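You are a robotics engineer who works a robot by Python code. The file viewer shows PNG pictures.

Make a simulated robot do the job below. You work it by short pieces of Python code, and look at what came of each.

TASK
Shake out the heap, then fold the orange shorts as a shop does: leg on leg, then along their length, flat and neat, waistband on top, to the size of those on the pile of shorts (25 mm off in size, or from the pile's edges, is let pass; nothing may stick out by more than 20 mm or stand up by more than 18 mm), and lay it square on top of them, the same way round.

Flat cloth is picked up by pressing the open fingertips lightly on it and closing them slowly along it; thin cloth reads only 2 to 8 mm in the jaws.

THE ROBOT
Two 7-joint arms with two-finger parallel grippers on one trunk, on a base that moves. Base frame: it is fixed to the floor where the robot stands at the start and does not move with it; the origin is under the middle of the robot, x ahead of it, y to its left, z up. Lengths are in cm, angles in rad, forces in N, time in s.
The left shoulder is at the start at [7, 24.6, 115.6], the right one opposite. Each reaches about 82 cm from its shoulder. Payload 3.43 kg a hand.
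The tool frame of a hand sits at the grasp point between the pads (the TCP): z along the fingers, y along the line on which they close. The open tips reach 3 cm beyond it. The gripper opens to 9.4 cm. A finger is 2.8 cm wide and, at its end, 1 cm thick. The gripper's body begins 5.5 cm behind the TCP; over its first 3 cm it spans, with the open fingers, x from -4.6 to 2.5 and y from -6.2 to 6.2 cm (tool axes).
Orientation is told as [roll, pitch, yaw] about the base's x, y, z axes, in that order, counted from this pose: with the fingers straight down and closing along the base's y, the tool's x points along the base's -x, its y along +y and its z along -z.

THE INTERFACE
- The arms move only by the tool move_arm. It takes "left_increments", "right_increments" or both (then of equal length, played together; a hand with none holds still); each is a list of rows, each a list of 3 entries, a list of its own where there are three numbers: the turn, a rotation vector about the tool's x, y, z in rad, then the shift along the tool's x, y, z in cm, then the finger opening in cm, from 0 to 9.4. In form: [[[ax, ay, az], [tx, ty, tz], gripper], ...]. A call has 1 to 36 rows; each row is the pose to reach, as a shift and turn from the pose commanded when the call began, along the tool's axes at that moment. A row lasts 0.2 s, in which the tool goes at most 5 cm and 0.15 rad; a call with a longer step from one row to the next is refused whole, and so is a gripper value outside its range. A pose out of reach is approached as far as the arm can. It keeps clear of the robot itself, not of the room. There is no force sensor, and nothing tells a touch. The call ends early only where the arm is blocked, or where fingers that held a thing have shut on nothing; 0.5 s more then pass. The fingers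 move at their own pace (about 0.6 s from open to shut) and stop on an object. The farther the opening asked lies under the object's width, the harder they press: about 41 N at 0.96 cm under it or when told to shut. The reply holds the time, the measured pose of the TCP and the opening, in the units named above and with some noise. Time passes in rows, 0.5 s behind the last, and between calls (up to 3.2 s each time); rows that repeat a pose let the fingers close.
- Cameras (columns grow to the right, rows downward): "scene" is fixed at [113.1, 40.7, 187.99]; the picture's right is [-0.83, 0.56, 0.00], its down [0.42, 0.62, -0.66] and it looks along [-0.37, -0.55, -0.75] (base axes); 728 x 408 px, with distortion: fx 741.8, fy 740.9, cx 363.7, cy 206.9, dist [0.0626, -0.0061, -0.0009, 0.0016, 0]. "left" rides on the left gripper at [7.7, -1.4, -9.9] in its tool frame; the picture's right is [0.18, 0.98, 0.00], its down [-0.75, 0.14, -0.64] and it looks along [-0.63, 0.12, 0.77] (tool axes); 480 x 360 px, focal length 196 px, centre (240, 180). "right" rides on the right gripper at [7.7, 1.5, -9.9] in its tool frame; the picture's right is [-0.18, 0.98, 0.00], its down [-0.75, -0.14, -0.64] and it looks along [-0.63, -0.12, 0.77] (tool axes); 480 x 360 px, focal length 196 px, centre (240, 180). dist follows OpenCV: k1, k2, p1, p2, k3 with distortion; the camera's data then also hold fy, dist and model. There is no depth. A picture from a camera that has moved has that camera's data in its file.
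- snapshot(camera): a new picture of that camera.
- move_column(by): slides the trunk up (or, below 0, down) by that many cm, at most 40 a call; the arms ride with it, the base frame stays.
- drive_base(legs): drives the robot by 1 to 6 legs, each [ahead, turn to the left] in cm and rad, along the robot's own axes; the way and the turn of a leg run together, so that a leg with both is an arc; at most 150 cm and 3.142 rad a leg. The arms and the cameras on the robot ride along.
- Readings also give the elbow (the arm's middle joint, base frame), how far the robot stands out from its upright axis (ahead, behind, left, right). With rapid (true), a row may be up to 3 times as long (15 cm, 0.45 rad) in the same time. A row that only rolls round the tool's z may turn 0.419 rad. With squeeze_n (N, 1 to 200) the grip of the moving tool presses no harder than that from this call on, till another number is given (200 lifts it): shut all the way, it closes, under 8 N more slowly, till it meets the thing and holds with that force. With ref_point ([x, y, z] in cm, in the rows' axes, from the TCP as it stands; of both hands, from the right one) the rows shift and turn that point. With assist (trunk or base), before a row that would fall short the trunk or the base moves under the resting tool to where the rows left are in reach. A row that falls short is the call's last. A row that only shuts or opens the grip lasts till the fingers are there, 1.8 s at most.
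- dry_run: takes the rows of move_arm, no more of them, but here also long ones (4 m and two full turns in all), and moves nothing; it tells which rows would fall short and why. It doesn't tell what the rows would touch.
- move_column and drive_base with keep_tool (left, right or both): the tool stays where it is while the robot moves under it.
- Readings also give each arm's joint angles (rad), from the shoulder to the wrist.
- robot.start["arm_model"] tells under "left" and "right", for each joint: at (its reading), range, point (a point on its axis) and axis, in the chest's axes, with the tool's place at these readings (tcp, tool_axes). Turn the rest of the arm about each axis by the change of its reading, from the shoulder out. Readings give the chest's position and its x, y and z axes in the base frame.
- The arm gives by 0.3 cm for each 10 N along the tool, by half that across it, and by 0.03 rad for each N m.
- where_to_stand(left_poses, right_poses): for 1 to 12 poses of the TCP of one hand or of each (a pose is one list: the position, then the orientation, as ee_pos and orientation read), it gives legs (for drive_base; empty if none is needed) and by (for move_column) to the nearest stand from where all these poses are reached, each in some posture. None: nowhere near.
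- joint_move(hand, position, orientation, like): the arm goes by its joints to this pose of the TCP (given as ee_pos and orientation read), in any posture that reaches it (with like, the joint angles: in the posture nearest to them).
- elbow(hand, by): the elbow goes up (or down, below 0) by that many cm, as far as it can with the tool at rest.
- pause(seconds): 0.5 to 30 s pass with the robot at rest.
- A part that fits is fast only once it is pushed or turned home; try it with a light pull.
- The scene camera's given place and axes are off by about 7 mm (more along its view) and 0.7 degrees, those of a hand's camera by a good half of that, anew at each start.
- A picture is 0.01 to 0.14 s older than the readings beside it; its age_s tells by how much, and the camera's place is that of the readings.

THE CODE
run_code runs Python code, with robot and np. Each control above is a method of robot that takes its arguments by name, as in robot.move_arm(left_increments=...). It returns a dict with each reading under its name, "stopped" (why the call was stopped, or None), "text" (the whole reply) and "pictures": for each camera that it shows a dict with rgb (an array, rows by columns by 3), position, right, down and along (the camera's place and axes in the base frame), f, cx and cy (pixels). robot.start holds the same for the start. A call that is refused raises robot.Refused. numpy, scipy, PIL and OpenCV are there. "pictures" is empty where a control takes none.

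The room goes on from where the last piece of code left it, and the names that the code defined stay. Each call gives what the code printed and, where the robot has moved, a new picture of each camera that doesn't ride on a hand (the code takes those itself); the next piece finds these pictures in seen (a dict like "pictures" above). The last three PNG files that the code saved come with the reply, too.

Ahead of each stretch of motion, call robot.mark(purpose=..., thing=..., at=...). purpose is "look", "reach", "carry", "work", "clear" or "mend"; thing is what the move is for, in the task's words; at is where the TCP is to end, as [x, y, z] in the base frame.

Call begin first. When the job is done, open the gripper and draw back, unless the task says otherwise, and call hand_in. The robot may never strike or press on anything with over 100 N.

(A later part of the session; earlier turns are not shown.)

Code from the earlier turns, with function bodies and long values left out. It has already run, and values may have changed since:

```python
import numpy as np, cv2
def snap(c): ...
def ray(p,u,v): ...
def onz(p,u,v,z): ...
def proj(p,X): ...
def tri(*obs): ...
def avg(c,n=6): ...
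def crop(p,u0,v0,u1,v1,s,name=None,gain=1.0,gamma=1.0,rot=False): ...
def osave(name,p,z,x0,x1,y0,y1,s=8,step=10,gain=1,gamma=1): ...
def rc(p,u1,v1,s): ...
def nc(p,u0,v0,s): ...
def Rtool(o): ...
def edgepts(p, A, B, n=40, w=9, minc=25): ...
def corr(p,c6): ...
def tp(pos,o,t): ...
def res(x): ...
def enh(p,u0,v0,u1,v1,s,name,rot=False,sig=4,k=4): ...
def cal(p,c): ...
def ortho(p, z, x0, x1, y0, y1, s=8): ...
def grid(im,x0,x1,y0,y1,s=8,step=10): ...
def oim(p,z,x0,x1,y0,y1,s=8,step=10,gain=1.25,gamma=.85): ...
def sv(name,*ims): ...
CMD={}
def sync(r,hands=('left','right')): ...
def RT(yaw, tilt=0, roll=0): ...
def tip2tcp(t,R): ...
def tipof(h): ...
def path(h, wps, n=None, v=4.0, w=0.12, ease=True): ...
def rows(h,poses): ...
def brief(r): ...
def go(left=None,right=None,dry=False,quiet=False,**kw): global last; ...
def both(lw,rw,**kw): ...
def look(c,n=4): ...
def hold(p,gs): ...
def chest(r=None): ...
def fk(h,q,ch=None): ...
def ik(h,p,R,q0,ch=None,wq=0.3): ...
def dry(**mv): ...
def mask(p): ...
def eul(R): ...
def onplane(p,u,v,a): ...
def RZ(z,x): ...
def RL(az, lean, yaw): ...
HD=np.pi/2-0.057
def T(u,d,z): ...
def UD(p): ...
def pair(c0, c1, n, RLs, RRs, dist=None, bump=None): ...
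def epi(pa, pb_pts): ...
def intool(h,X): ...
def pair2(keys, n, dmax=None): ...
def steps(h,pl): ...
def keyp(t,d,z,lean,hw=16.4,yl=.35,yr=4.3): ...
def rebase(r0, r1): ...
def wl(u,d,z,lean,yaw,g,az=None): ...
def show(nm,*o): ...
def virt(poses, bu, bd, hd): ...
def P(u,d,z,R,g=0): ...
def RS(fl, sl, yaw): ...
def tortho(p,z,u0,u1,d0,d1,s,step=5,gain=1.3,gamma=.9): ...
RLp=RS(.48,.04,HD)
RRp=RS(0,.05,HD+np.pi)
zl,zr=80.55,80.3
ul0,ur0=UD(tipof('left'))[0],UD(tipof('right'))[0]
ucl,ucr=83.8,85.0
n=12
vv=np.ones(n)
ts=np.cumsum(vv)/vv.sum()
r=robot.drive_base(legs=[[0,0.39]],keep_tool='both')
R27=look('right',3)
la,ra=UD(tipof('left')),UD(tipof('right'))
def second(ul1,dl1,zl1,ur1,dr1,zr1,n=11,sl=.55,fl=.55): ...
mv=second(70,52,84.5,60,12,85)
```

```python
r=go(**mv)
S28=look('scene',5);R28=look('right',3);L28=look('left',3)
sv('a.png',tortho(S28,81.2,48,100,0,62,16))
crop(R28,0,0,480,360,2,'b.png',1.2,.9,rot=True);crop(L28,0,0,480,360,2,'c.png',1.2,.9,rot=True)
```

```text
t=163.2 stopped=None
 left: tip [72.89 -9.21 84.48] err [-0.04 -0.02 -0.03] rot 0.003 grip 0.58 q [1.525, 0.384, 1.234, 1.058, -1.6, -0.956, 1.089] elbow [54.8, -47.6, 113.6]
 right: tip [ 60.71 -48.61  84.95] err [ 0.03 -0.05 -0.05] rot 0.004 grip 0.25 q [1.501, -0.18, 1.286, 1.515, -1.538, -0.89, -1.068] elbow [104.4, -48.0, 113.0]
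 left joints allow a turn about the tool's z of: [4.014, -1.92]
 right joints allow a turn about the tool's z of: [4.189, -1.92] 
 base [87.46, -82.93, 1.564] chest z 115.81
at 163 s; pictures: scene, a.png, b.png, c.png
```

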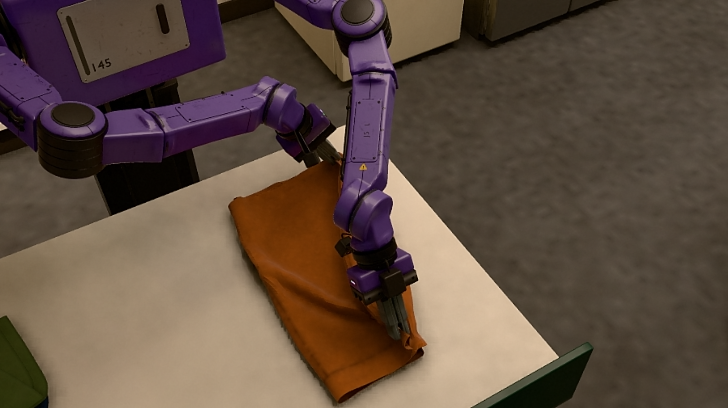

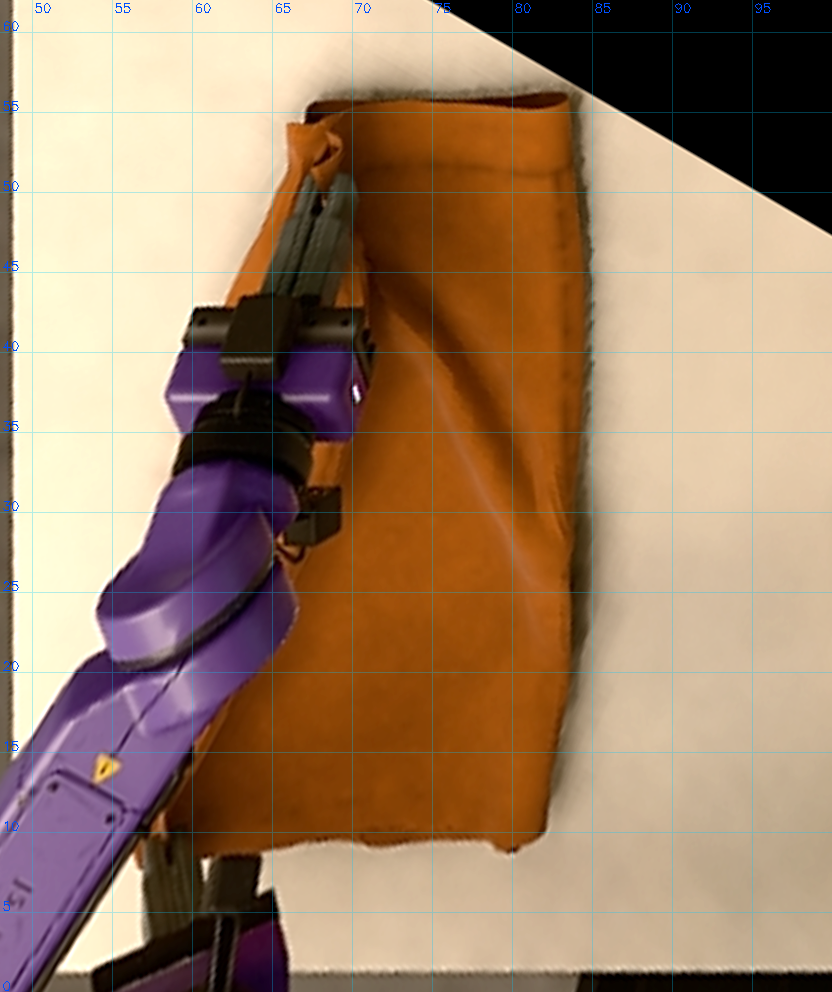

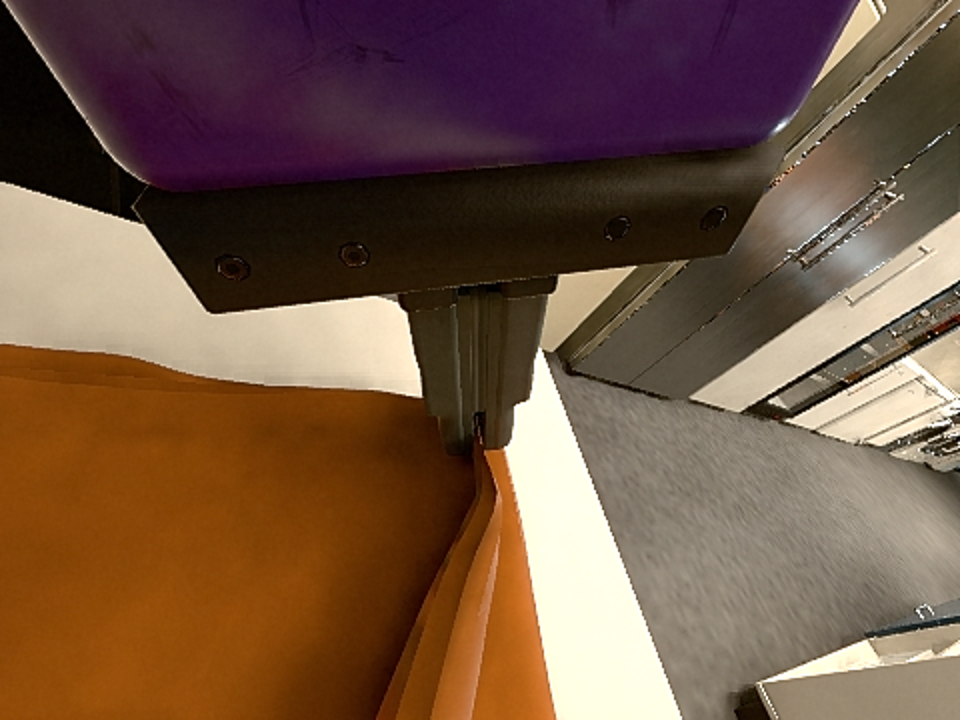

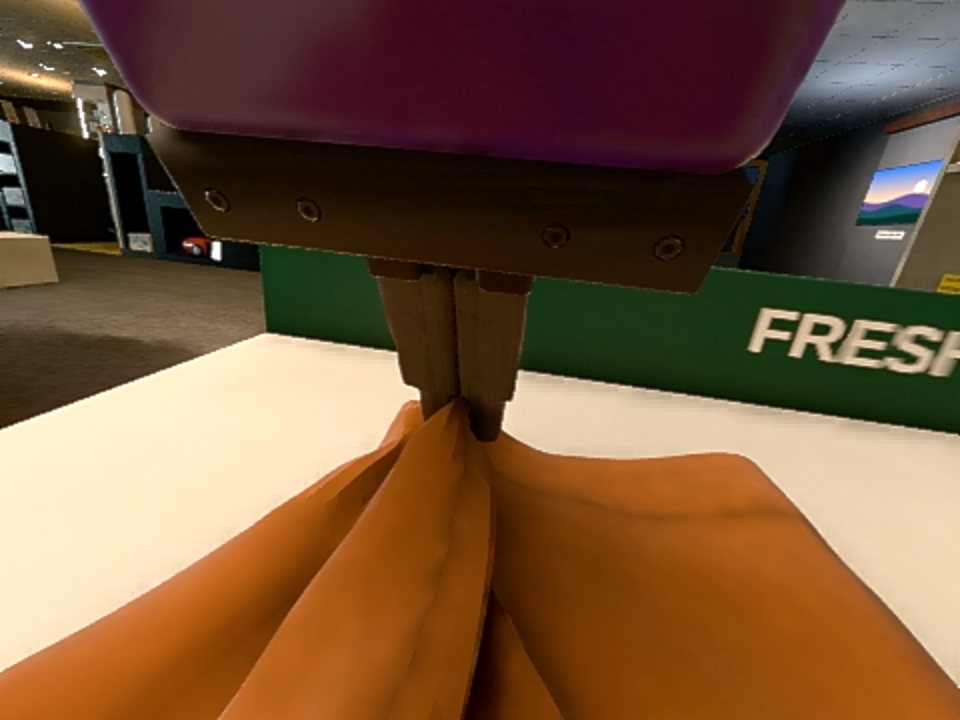

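```python
Rl1=RS(.55,-.5,HD);Rr1=RS(0,.48,HD+np.pi)
mv=both([(T(69,52.3,82.6),Rl1,0)],[(T(59.2,11.9,82.4),Rr1,0)],v=1.5,w=.1)
print(steps('left',mv['left']),steps('right',mv['right']))
if dry(**mv):
    r=go(**mv)
    S29=look('scene',5);R29=look('right',3);L29=look('left',3)
    sv('a.png',tortho(S29,81.2,48,100,0,62,16))
    crop(R29,0,0,480,360,2,'b.png',1.2,.9,rot=True);crop(L29,0,0,480,360,2,'c.png',1.2,.9,rot=True)
```

```text
(np.float64(0.57), 0.088) (np.float64(0.48), 0.012)
every row is in reach
t=165.2 stopped=None
 left: tip [71.91 -8.86 82.58] err [-0.04 -0.03 -0.02] rot 0.003 grip 0.54 q [1.285, 0.534, 1.552, 0.96, -1.185, -0.709, 0.529] elbow [50.9, -50.0, 108.4]
 right: tip [ 59.9  -48.66  82.42] err [ 0.04 -0.05  0.02] rot 0.003 grip 0.25 q [1.47, -0.267, 1.246, 1.396, -1.482, -0.923, -1.105] elbow [102.0, -48.9, 112.3]
 left joints allow a turn about the tool's z of: [3.491, -3.491]
 right joints allow a turn about the tool's z of: [4.189, -1.745] 
 base [87.46, -82.93, 1.564] chest z 115.92
at 165 s; pictures: scene, a.png, b.png, c.png
```

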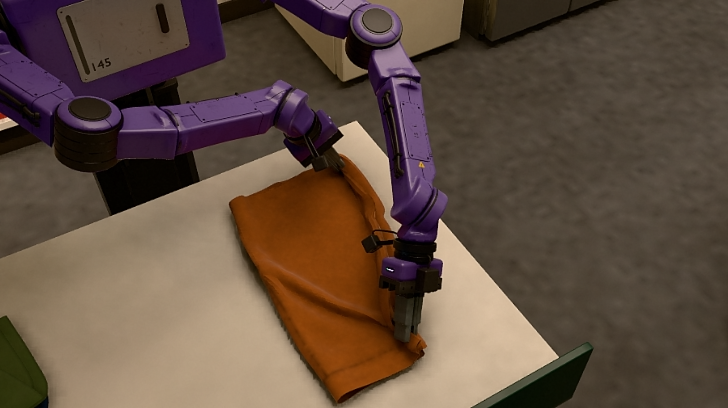

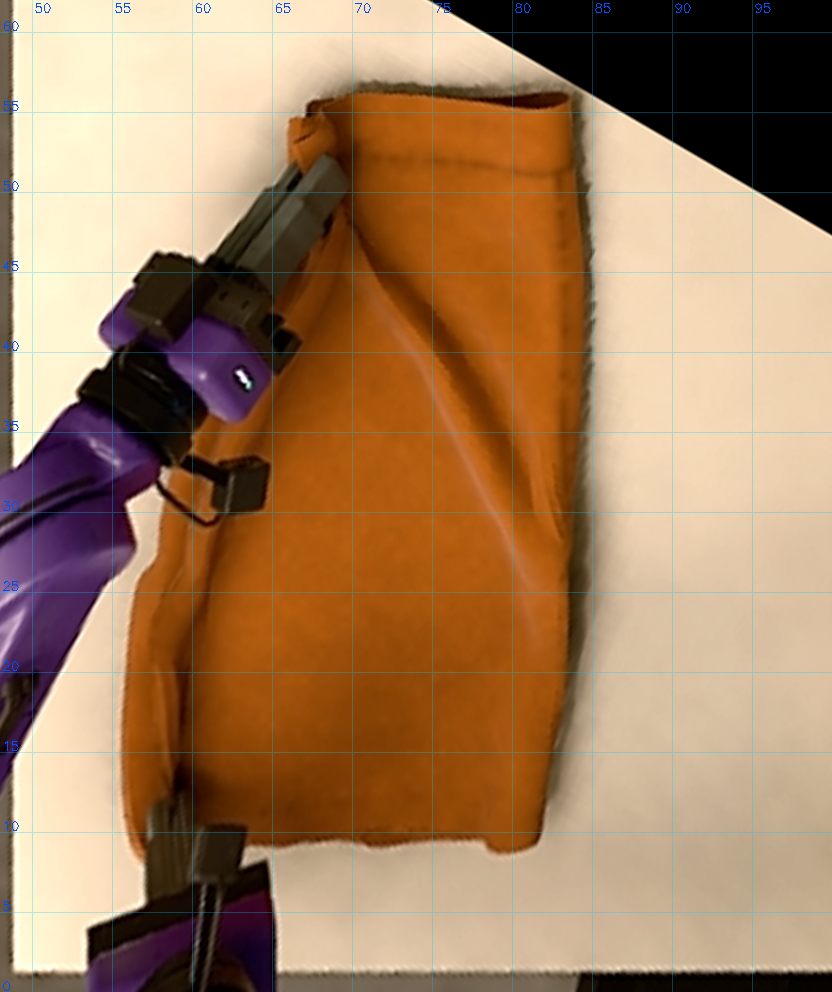

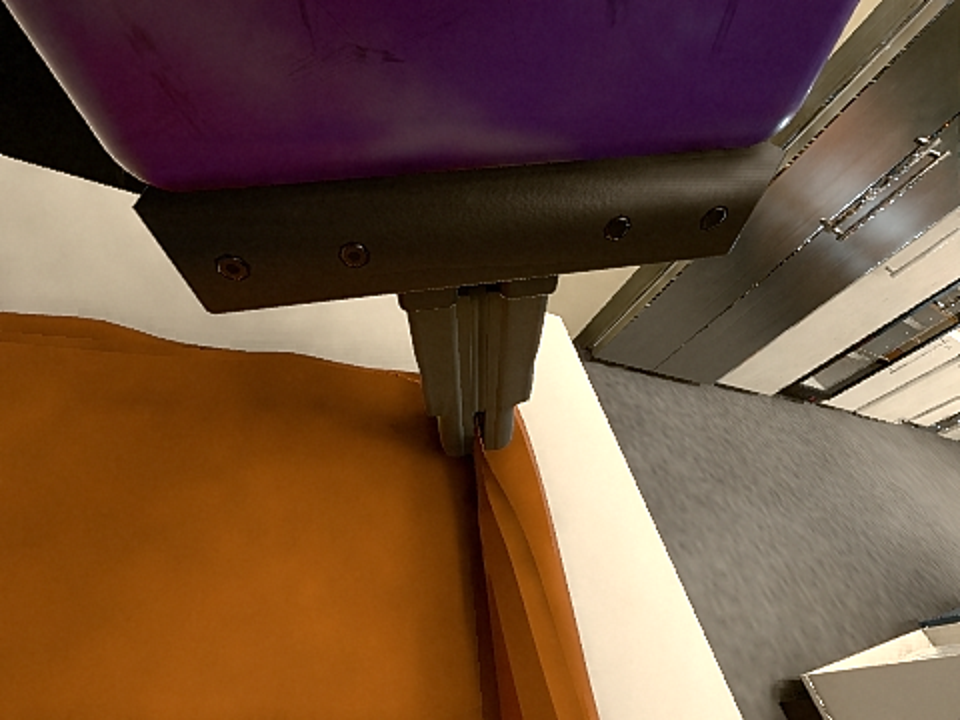

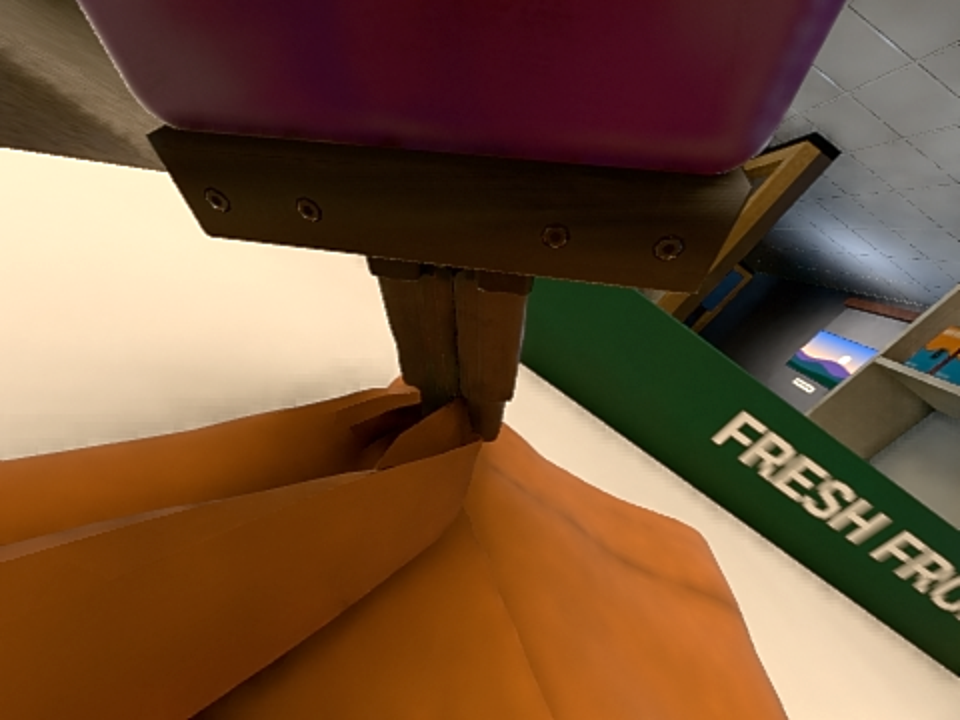

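```python
mv=dict(left=[P(69,52.3,82.8,Rl1,1.3),P(69,52.3,83.1,Rl1,2.4),P(68.5,52.3,83.2,Rl1,2.6),P(66.8,52.3,83.0,RS(.55,-.45,HD),2.6),P(64.6,52.2,83.1,RS(.55,-.4,HD),2.6),P(62.6,52,84.5,RS(.55,-.33,HD),2.6)],
        right=[P(59.2,11.9,82.6,Rr1,1.3),P(59.2,11.9,82.8,Rr1,2.2),P(58.6,11.9,82.8,Rr1,2.2),P(57,11.9,82.8,RS(0,.53,HD+np.pi),2.2),P(55,11.9,82.9,RS(0,.6,HD+np.pi),2.2),P(53.5,12,84.2,RS(0,.66,HD+np.pi),2.2)])
CM={h:list(CMD[h]) for h in CMD}
for h in mv: CMD[h]=list(mv[h][-1])
m2=both([(T(60,50,92),RS(.45,-.2,HD),3),(T(56,42,101),RS(.1,-.2,HD),4)],[(T(58,13,91),RS(0,.6,HD+np.pi),3),(T(78,20,100),RS(0,.25,HD+np.pi),4),(T(96,30,101),RS(0,0,HD+np.pi),4)],v=4,w=.1)
CMD.update(CM)
for h in mv: mv[h]+=m2[h]
print(len(mv['left']),steps('left',mv['left']),steps('right',mv['right']))
if dry(**mv):
    robot.mark(purpose='clear',thing='orange shorts (let go of the folded leg)',at=mv['right'][-1][0].round(1).tolist())
    r=go(**mv)
    S30=look('scene',8);R30=look('right',4);L30=look('left',4)
    sv('a.png',tortho(S30,81.4,48,100,0,62,16))
    crop(R30,0,0,480,360,2,'b.png',1.2,.9,rot=True);crop(L30,0,0,480,360,2,'c.png',1.2,.9,rot=True)
```

```text
21 (np.float64(2.35), 0.07) (np.float64(3.95), 0.07)
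every row is in reach
t=170.3 stopped=None
 left: tip [ 58.32 -18.41 100.97] err [-0.05 -0.04 -0.03] rot 0.005 grip 4.03 q [1.773, 0.761, 1.426, 1.11, -0.724, -1.782, 0.859] elbow [45.2, -52.7, 120.0]
 right: tip [ 97.62 -32.62 101.04] err [-0.01  0.01  0.04] rot 0.002 grip 4.0 q [1.915, 0.571, 1.36, 1.681, -0.709, -1.838, -1.44] elbow [125.5, -51.4, 124.0]
 left joints allow a turn about the tool's z of: [4.189, -2.967]
 right joints allow a turn about the tool's z of: [5.585, -2.269] 
 base [87.46, -82.93, 1.564] chest z 115.8
at 170 s; pictures: scene, a.png, b.png, c.png
```

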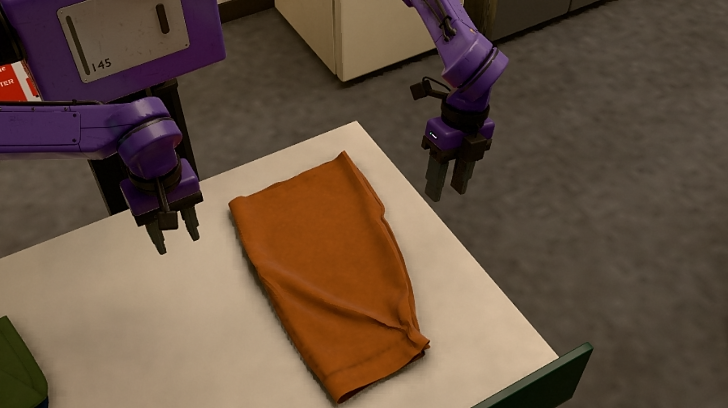

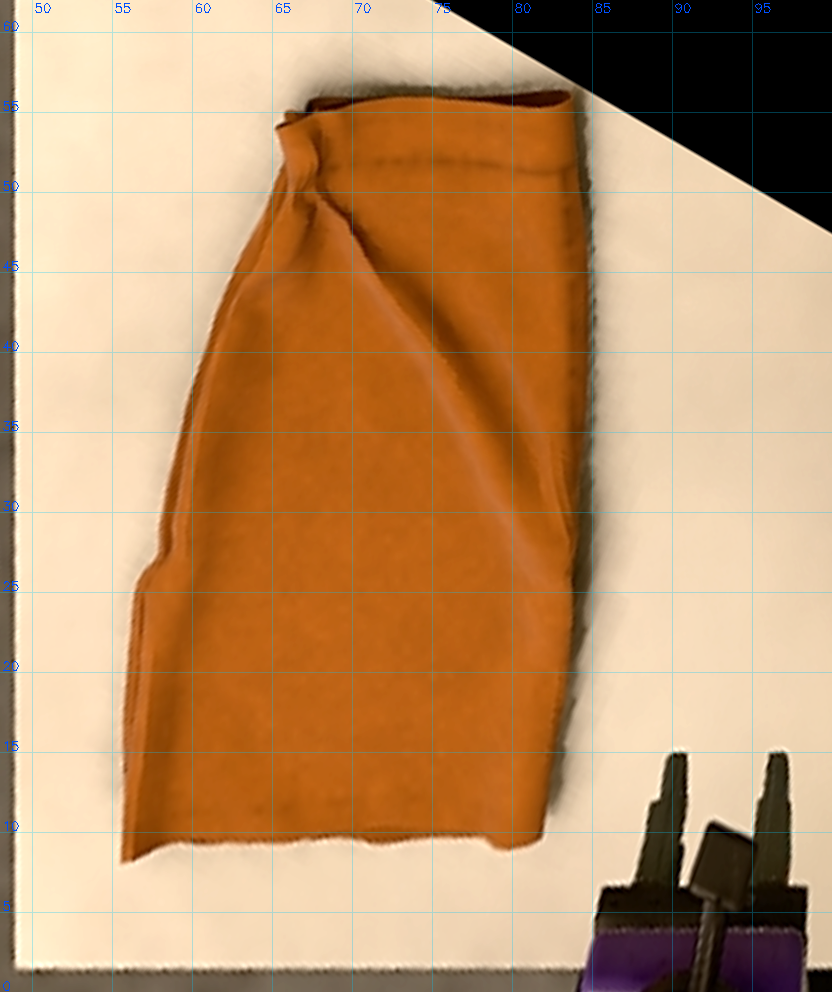

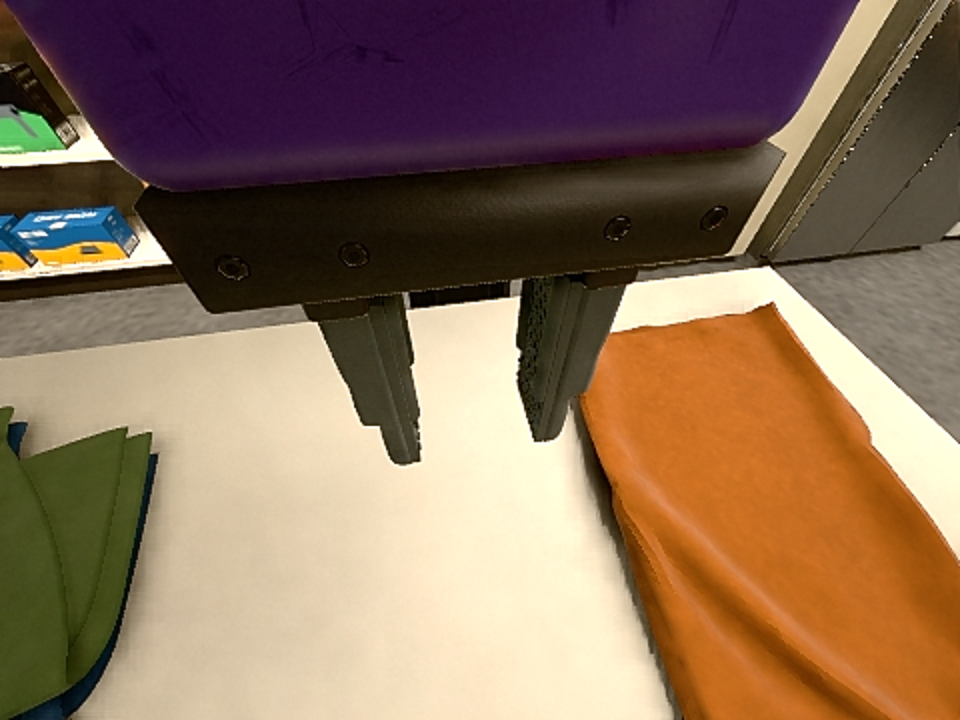

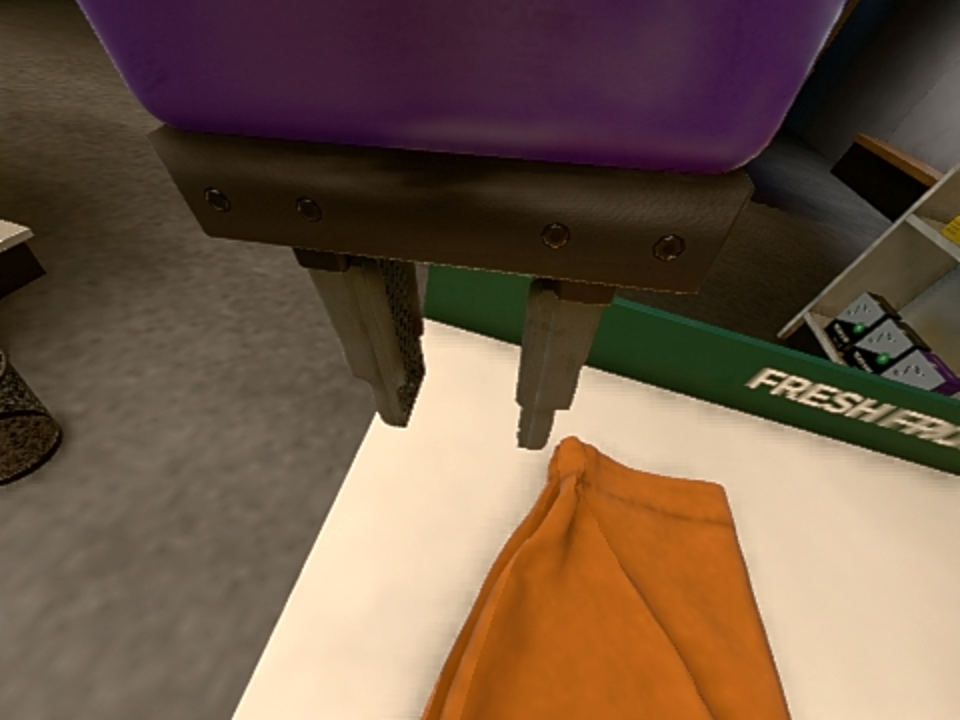

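```python
S30=look('scene',16);L30=look('left',12)
crop(S30,290,270,450,408,7,'a.png',1.7,.95);crop(L30,80,0,270,155,6,'b.png',1.15,1.05,rot=True);crop(R30,0,0,200,215,5,'c.png',1.15,1.05,rot=True)
```

```text
at 170 s; pictures: a.png, b.png, c.png
```

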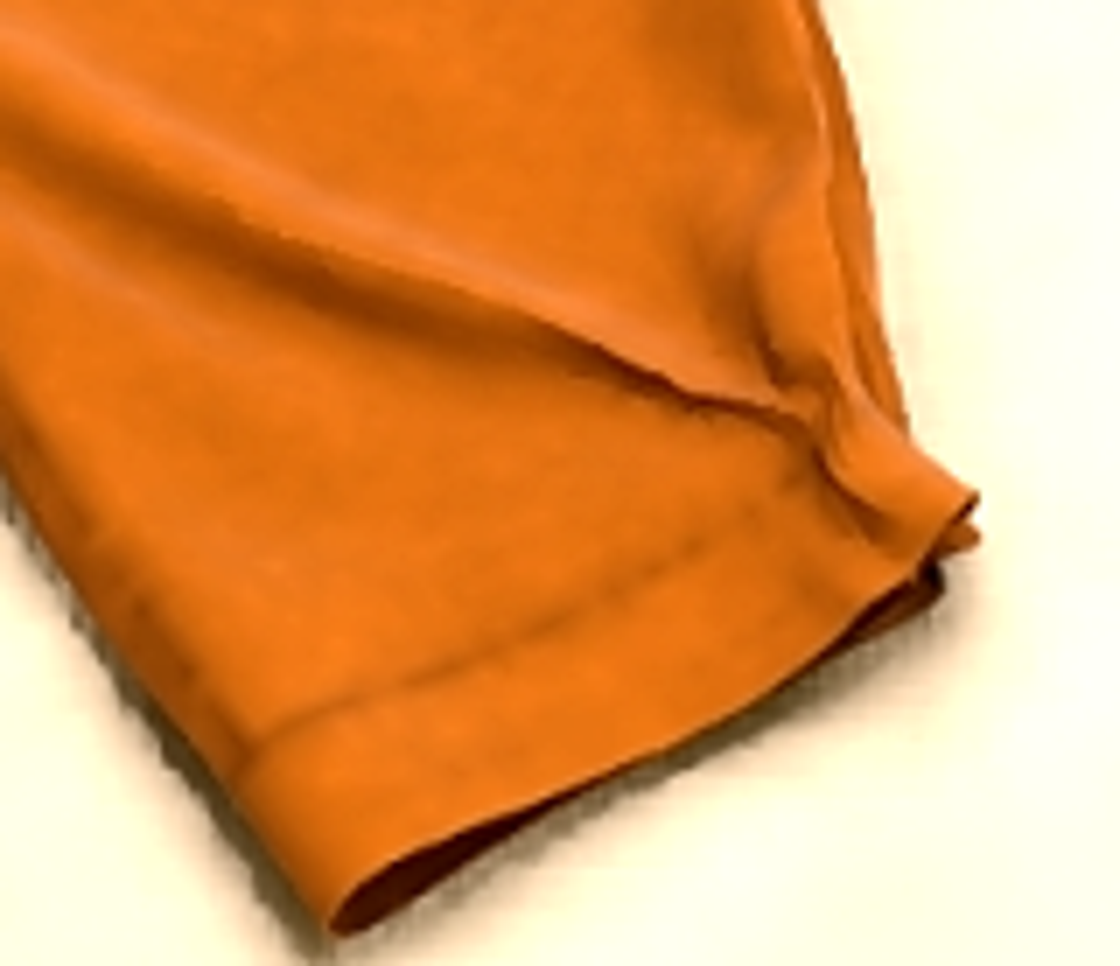

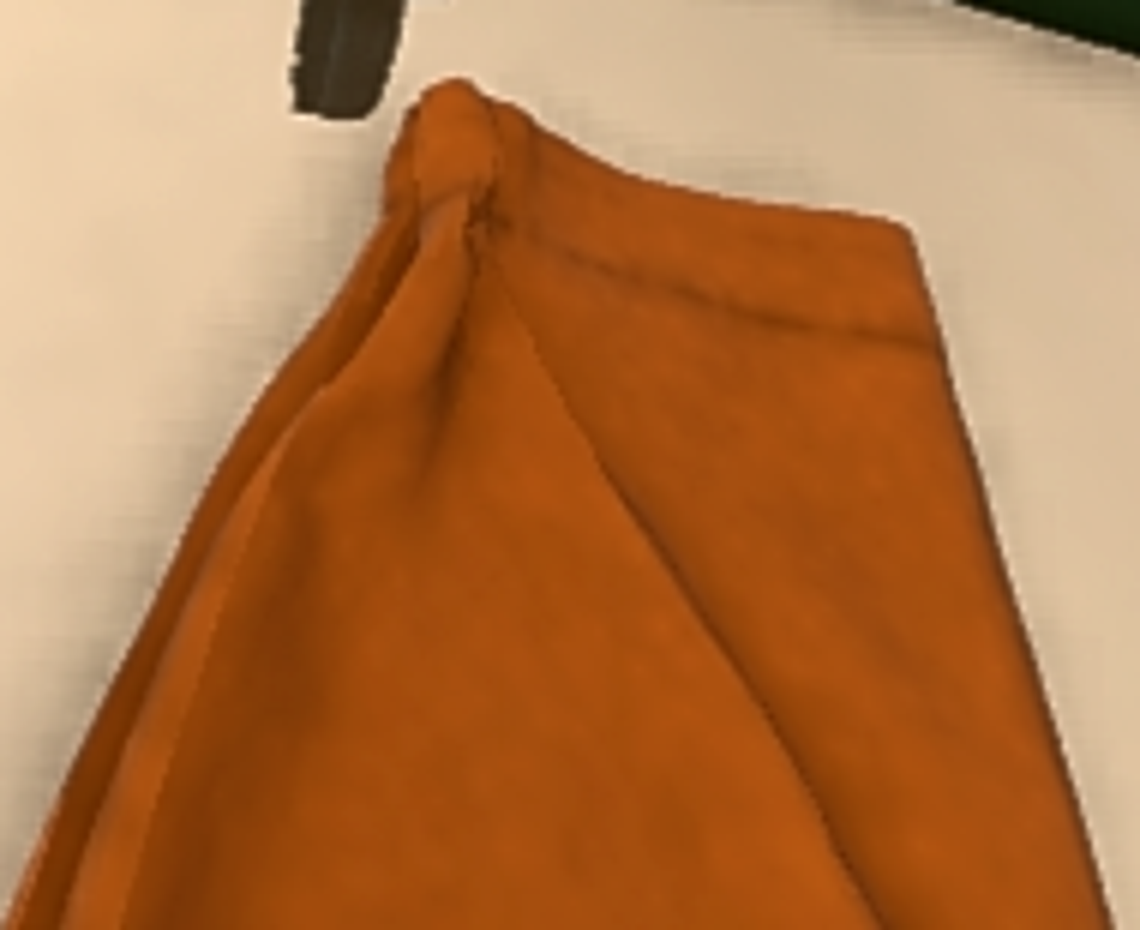

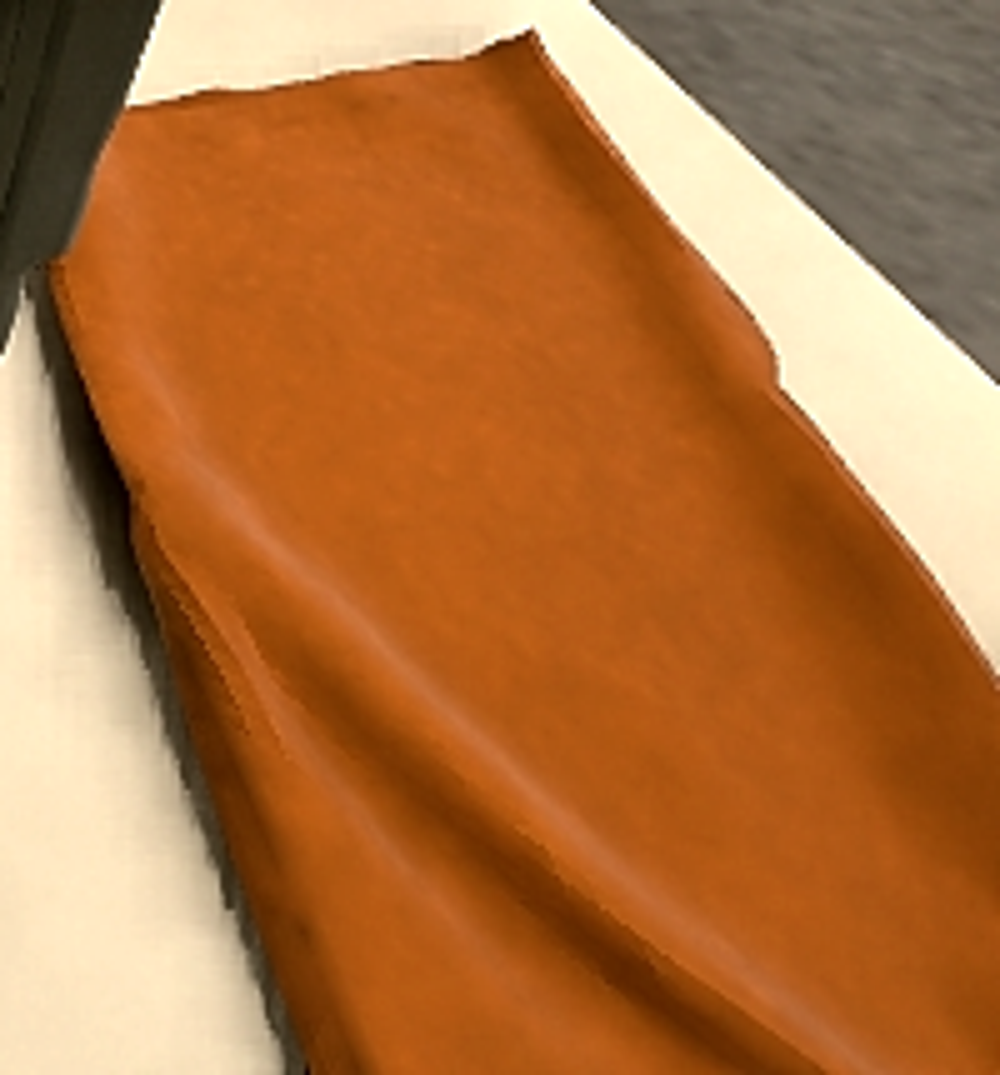

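```python
YL=HD-np.pi/2;YR=HD+np.pi/2
Ri=RS(.68,0,YL);Ra=RS(.25,.2,YR)
mv=both([(T(68,49,90),RS(.55,0,YL+.2),1.2),(T(71,50.3,84),Ri,0),(T(71,50.6,81.7),Ri,0)],[(T(84,38,89),RS(.22,.18,YR+.25),1.2),(T(81,38.5,84),Ra,0),(T(81,38.5,81.2),Ra,0)],v=3.2,w=.12)
for k in (.12,.3,.5,.7,.88,1):
    mv['left'].append(P(71-5.8*k,50.6+5*k,81.55,Ri,0));mv['right'].append(mv['right'][-1])
mv['left']+=[P(64.6,56,82.6,Ri,0),P(64,55,85.5,Ri,0),P(62,52,88,RS(.6,0,YL),1.2)]
mv['right']+=[mv['right'][-1],P(81,38.5,82.5,Ra,0),P(81.5,37.5,86,Ra,1.2)]
CM={h:list(CMD[h]) for h in CMD}
for h in mv: CMD[h]=list(mv[h][-1])
m2=both([(T(58,30,92),RS(.2,0,YL),3),(T(58.5,10,88),RS(0,0,YL),4.5)],[(T(82,24,91),RS(.1,.1,YR),3),(T(79,10,88),RS(0,0,YR),4.5)],v=4.5,w=.12)
CMD.update(CM)
print(len(mv['left']),len(m2['left']),steps('left',mv['left']),steps('right',mv['right']));dry(**mv)
```

```text
26 11 (np.float64(4.34), 0.118) (np.float64(3.67), 0.11)
every row is in reach
at 170 s; pictures: scene
```

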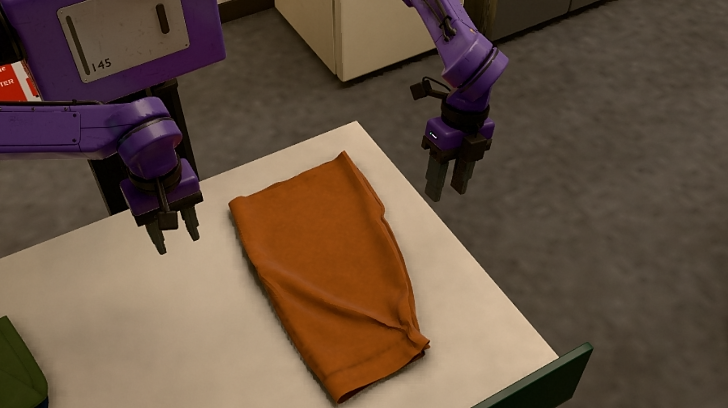

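```python
robot.mark(purpose='work',thing='orange shorts (smooth the waistband corner)',at=T(64,54,85).round(1).tolist())
r=go(**mv)
if not r['stopped'] and dry(**m2):
    robot.mark(purpose='reach',thing='orange shorts (hems)',at=T(79,10,83).round(1).tolist())
    r=go(**m2)
    S31=look('scene',12);R31=look('right',4);L31=look('left',4)
    sv('a.png',tortho(S31,81.4,48,100,0,62,16),np.array(crop(S31,290,270,450,408,7.19,None,1.7,.95))[:992])
    crop(R31,0,0,480,360,2,'b.png',1.2,.9,rot=True);crop(L31,0,0,480,360,2,'c.png',1.2,.9,rot=True)
```

```text
t=176.6 stopped=None
 left: tip [64.91 -8.8  88.02] err [-0.02 -0.07  0.01] rot 0.003 grip 1.19 q [1.496, 0.618, 1.408, 1.192, -1.674, -1.007, -0.592] elbow [48.7, -50.2, 113.2]
 right: tip [ 83.62 -24.34  85.99] err [ 0.04 -0.01 -0.01] rot 0.002 grip 1.19 q [1.763, 0.129, 1.054, 1.335, -1.159, -1.021, -0.038] elbow [113.5, -47.1, 119.6]
 left joints allow a turn about the tool's z of: [2.269, -3.665]
 right joints allow a turn about the tool's z of: [3.665, -2.967] 
 base [87.46, -82.93, 1.564] chest z 115.54
every row is in reach
t=179.4 stopped=None
 left: tip [ 59.06 -50.51  88.01] err [-0.   -0.03  0.01] rot 0.005 grip 4.39 q [1.703, 1.566, 1.21, 2.491, -1.225, -1.719, -0.152] elbow [33.9, -72.2, 115.2]
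 right: tip [ 79.57 -51.68  87.99] err [ 0.04 -0.05 -0.01] rot 0.003 grip 4.5 q [2.032, -0.052, 1.108, 1.915, -0.92, -1.168, 0.553] elbow [108.2, -49.5, 127.4]
 left joints allow a turn about the tool's z of: [2.793, -3.142]
 right joints allow a turn about the tool's z of: [1.745, -4.014] 
 base [87.46, -82.93, 1.564] chest z 115.83
at 179 s; pictures: scene, a.png, b.png, c.png
```

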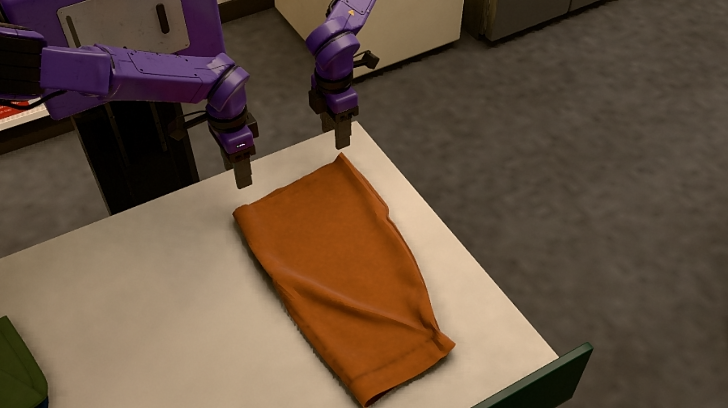

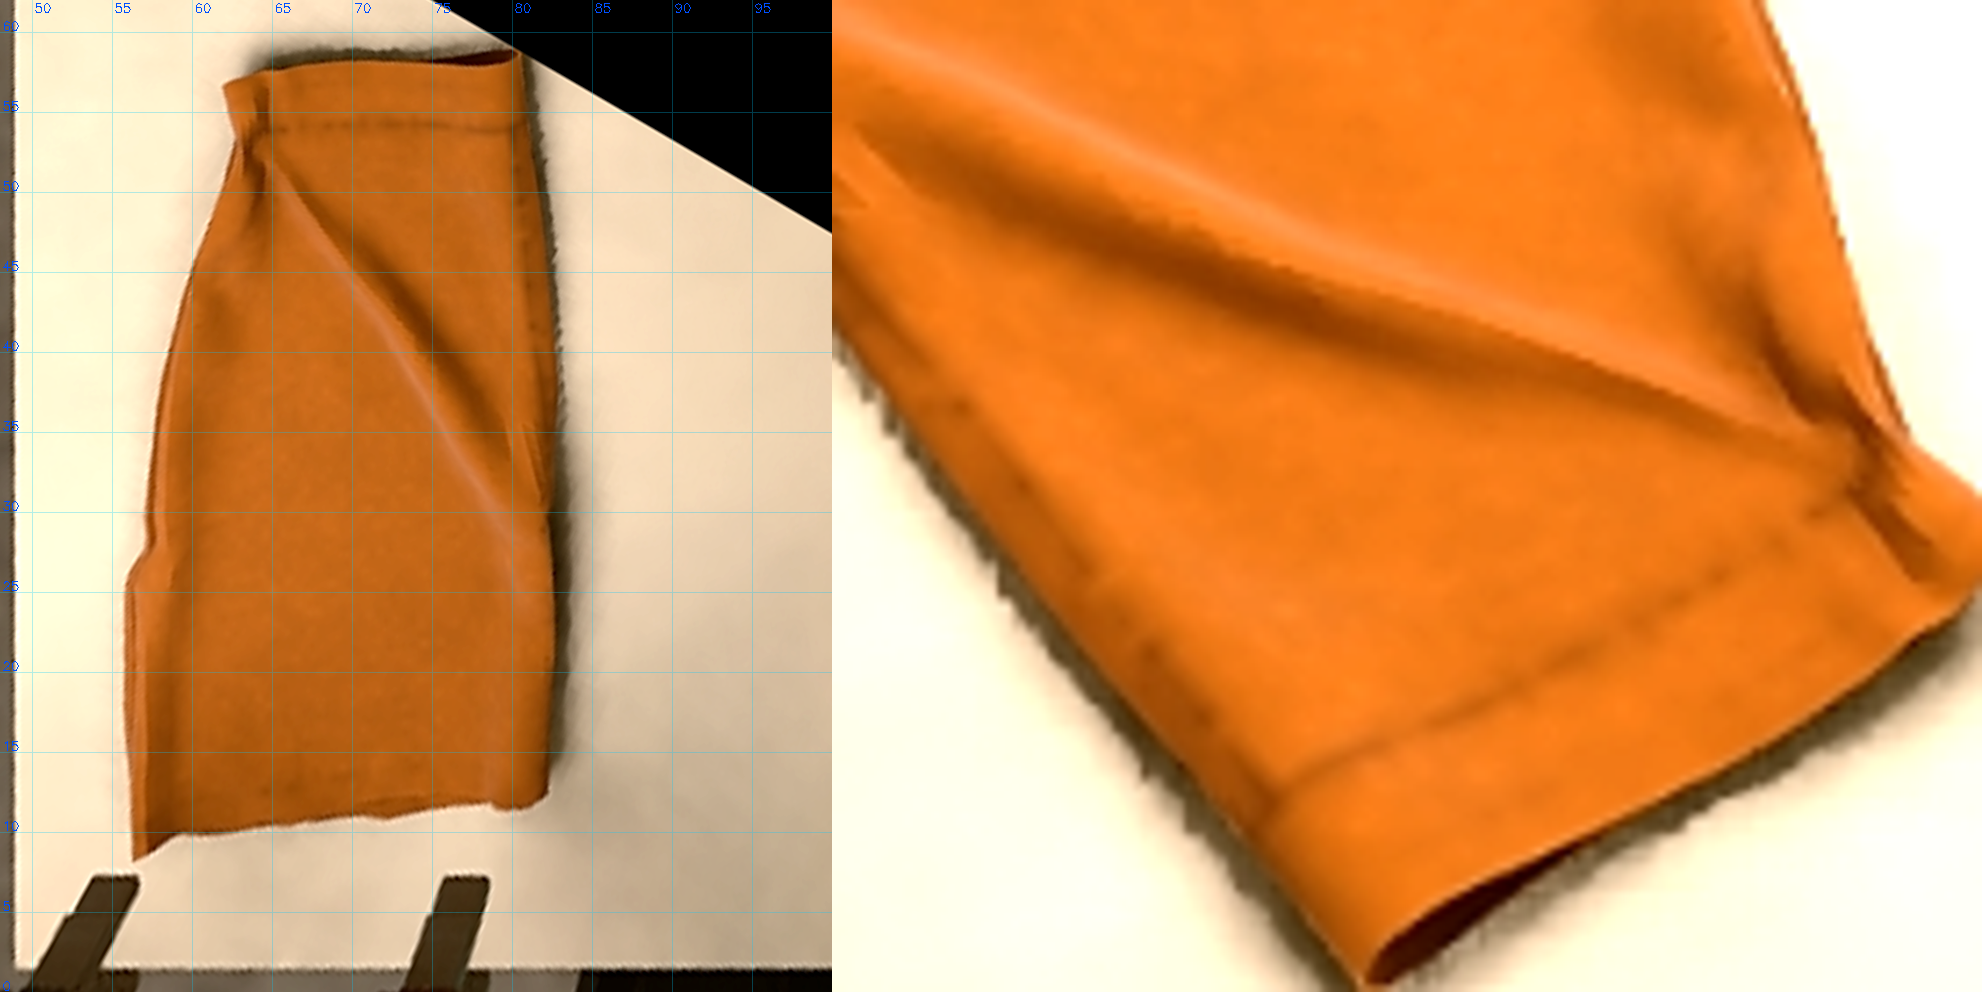

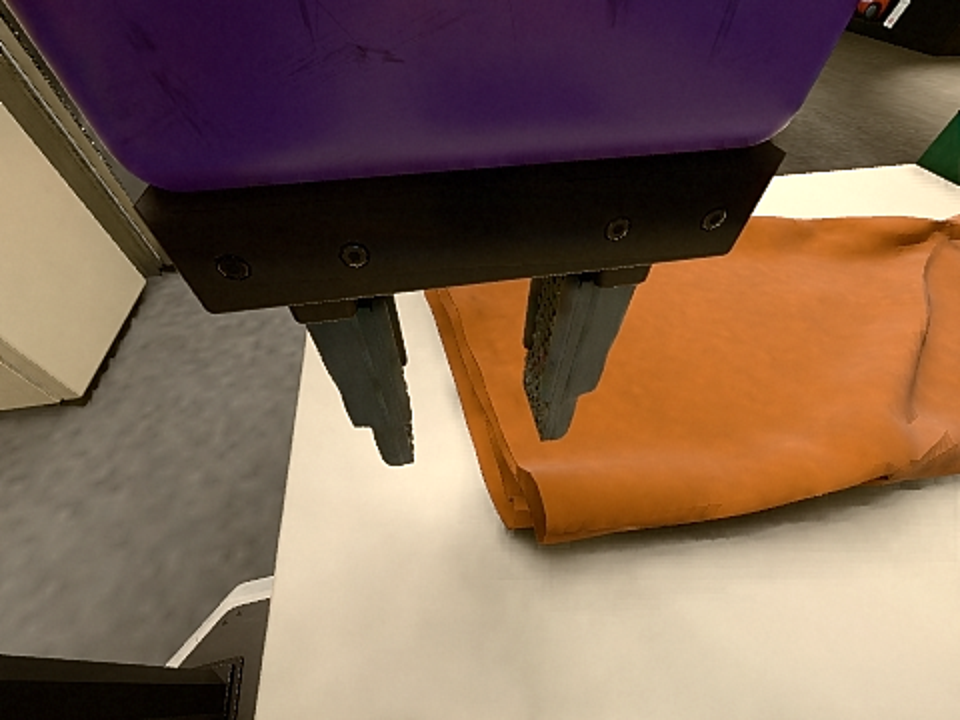

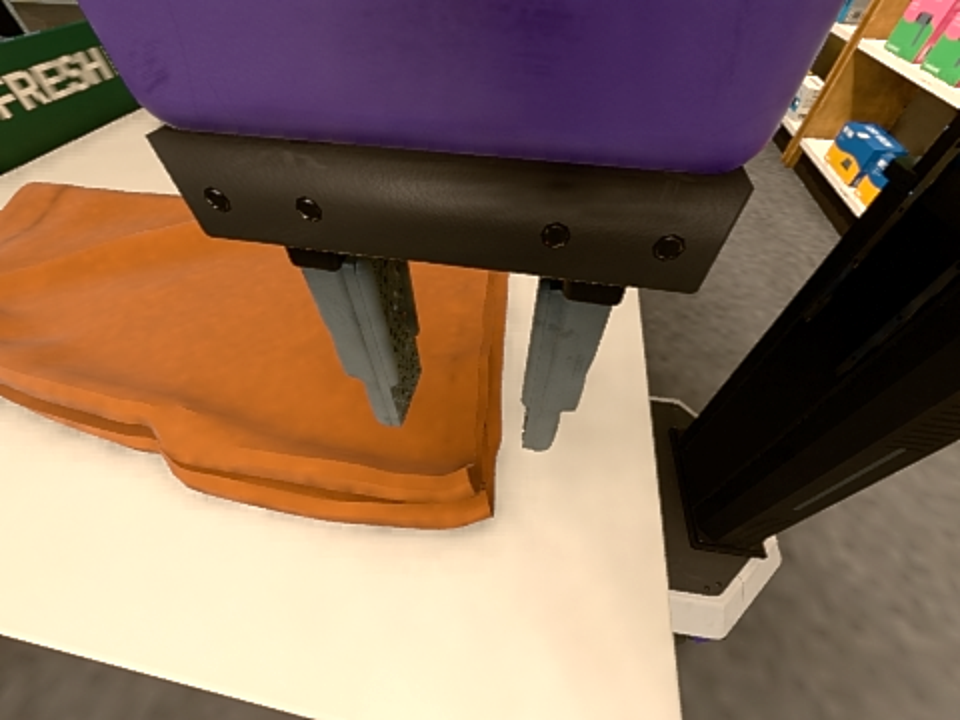

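```python
sv('a.png',tortho(L31,80.2,52,70,4,20,34,1,1.1),tortho(L31,81.4,52,70,4,20,34,1,1.1))
sv('b.png',tortho(R31,80.2,68,86,4,20,34,1,1.1),tortho(R31,81.4,68,86,4,20,34,1,1.1))
im1=crop(L31,210,80,300,230,7,None,1.15,1.0,rot=True);im2=crop(R31,180,70,280,220,7,None,1.15,1.0,rot=True)
sv('c.png',np.array(im1),np.array(im2))
```

```text
at 179 s; pictures: a.png, b.png, c.png
```

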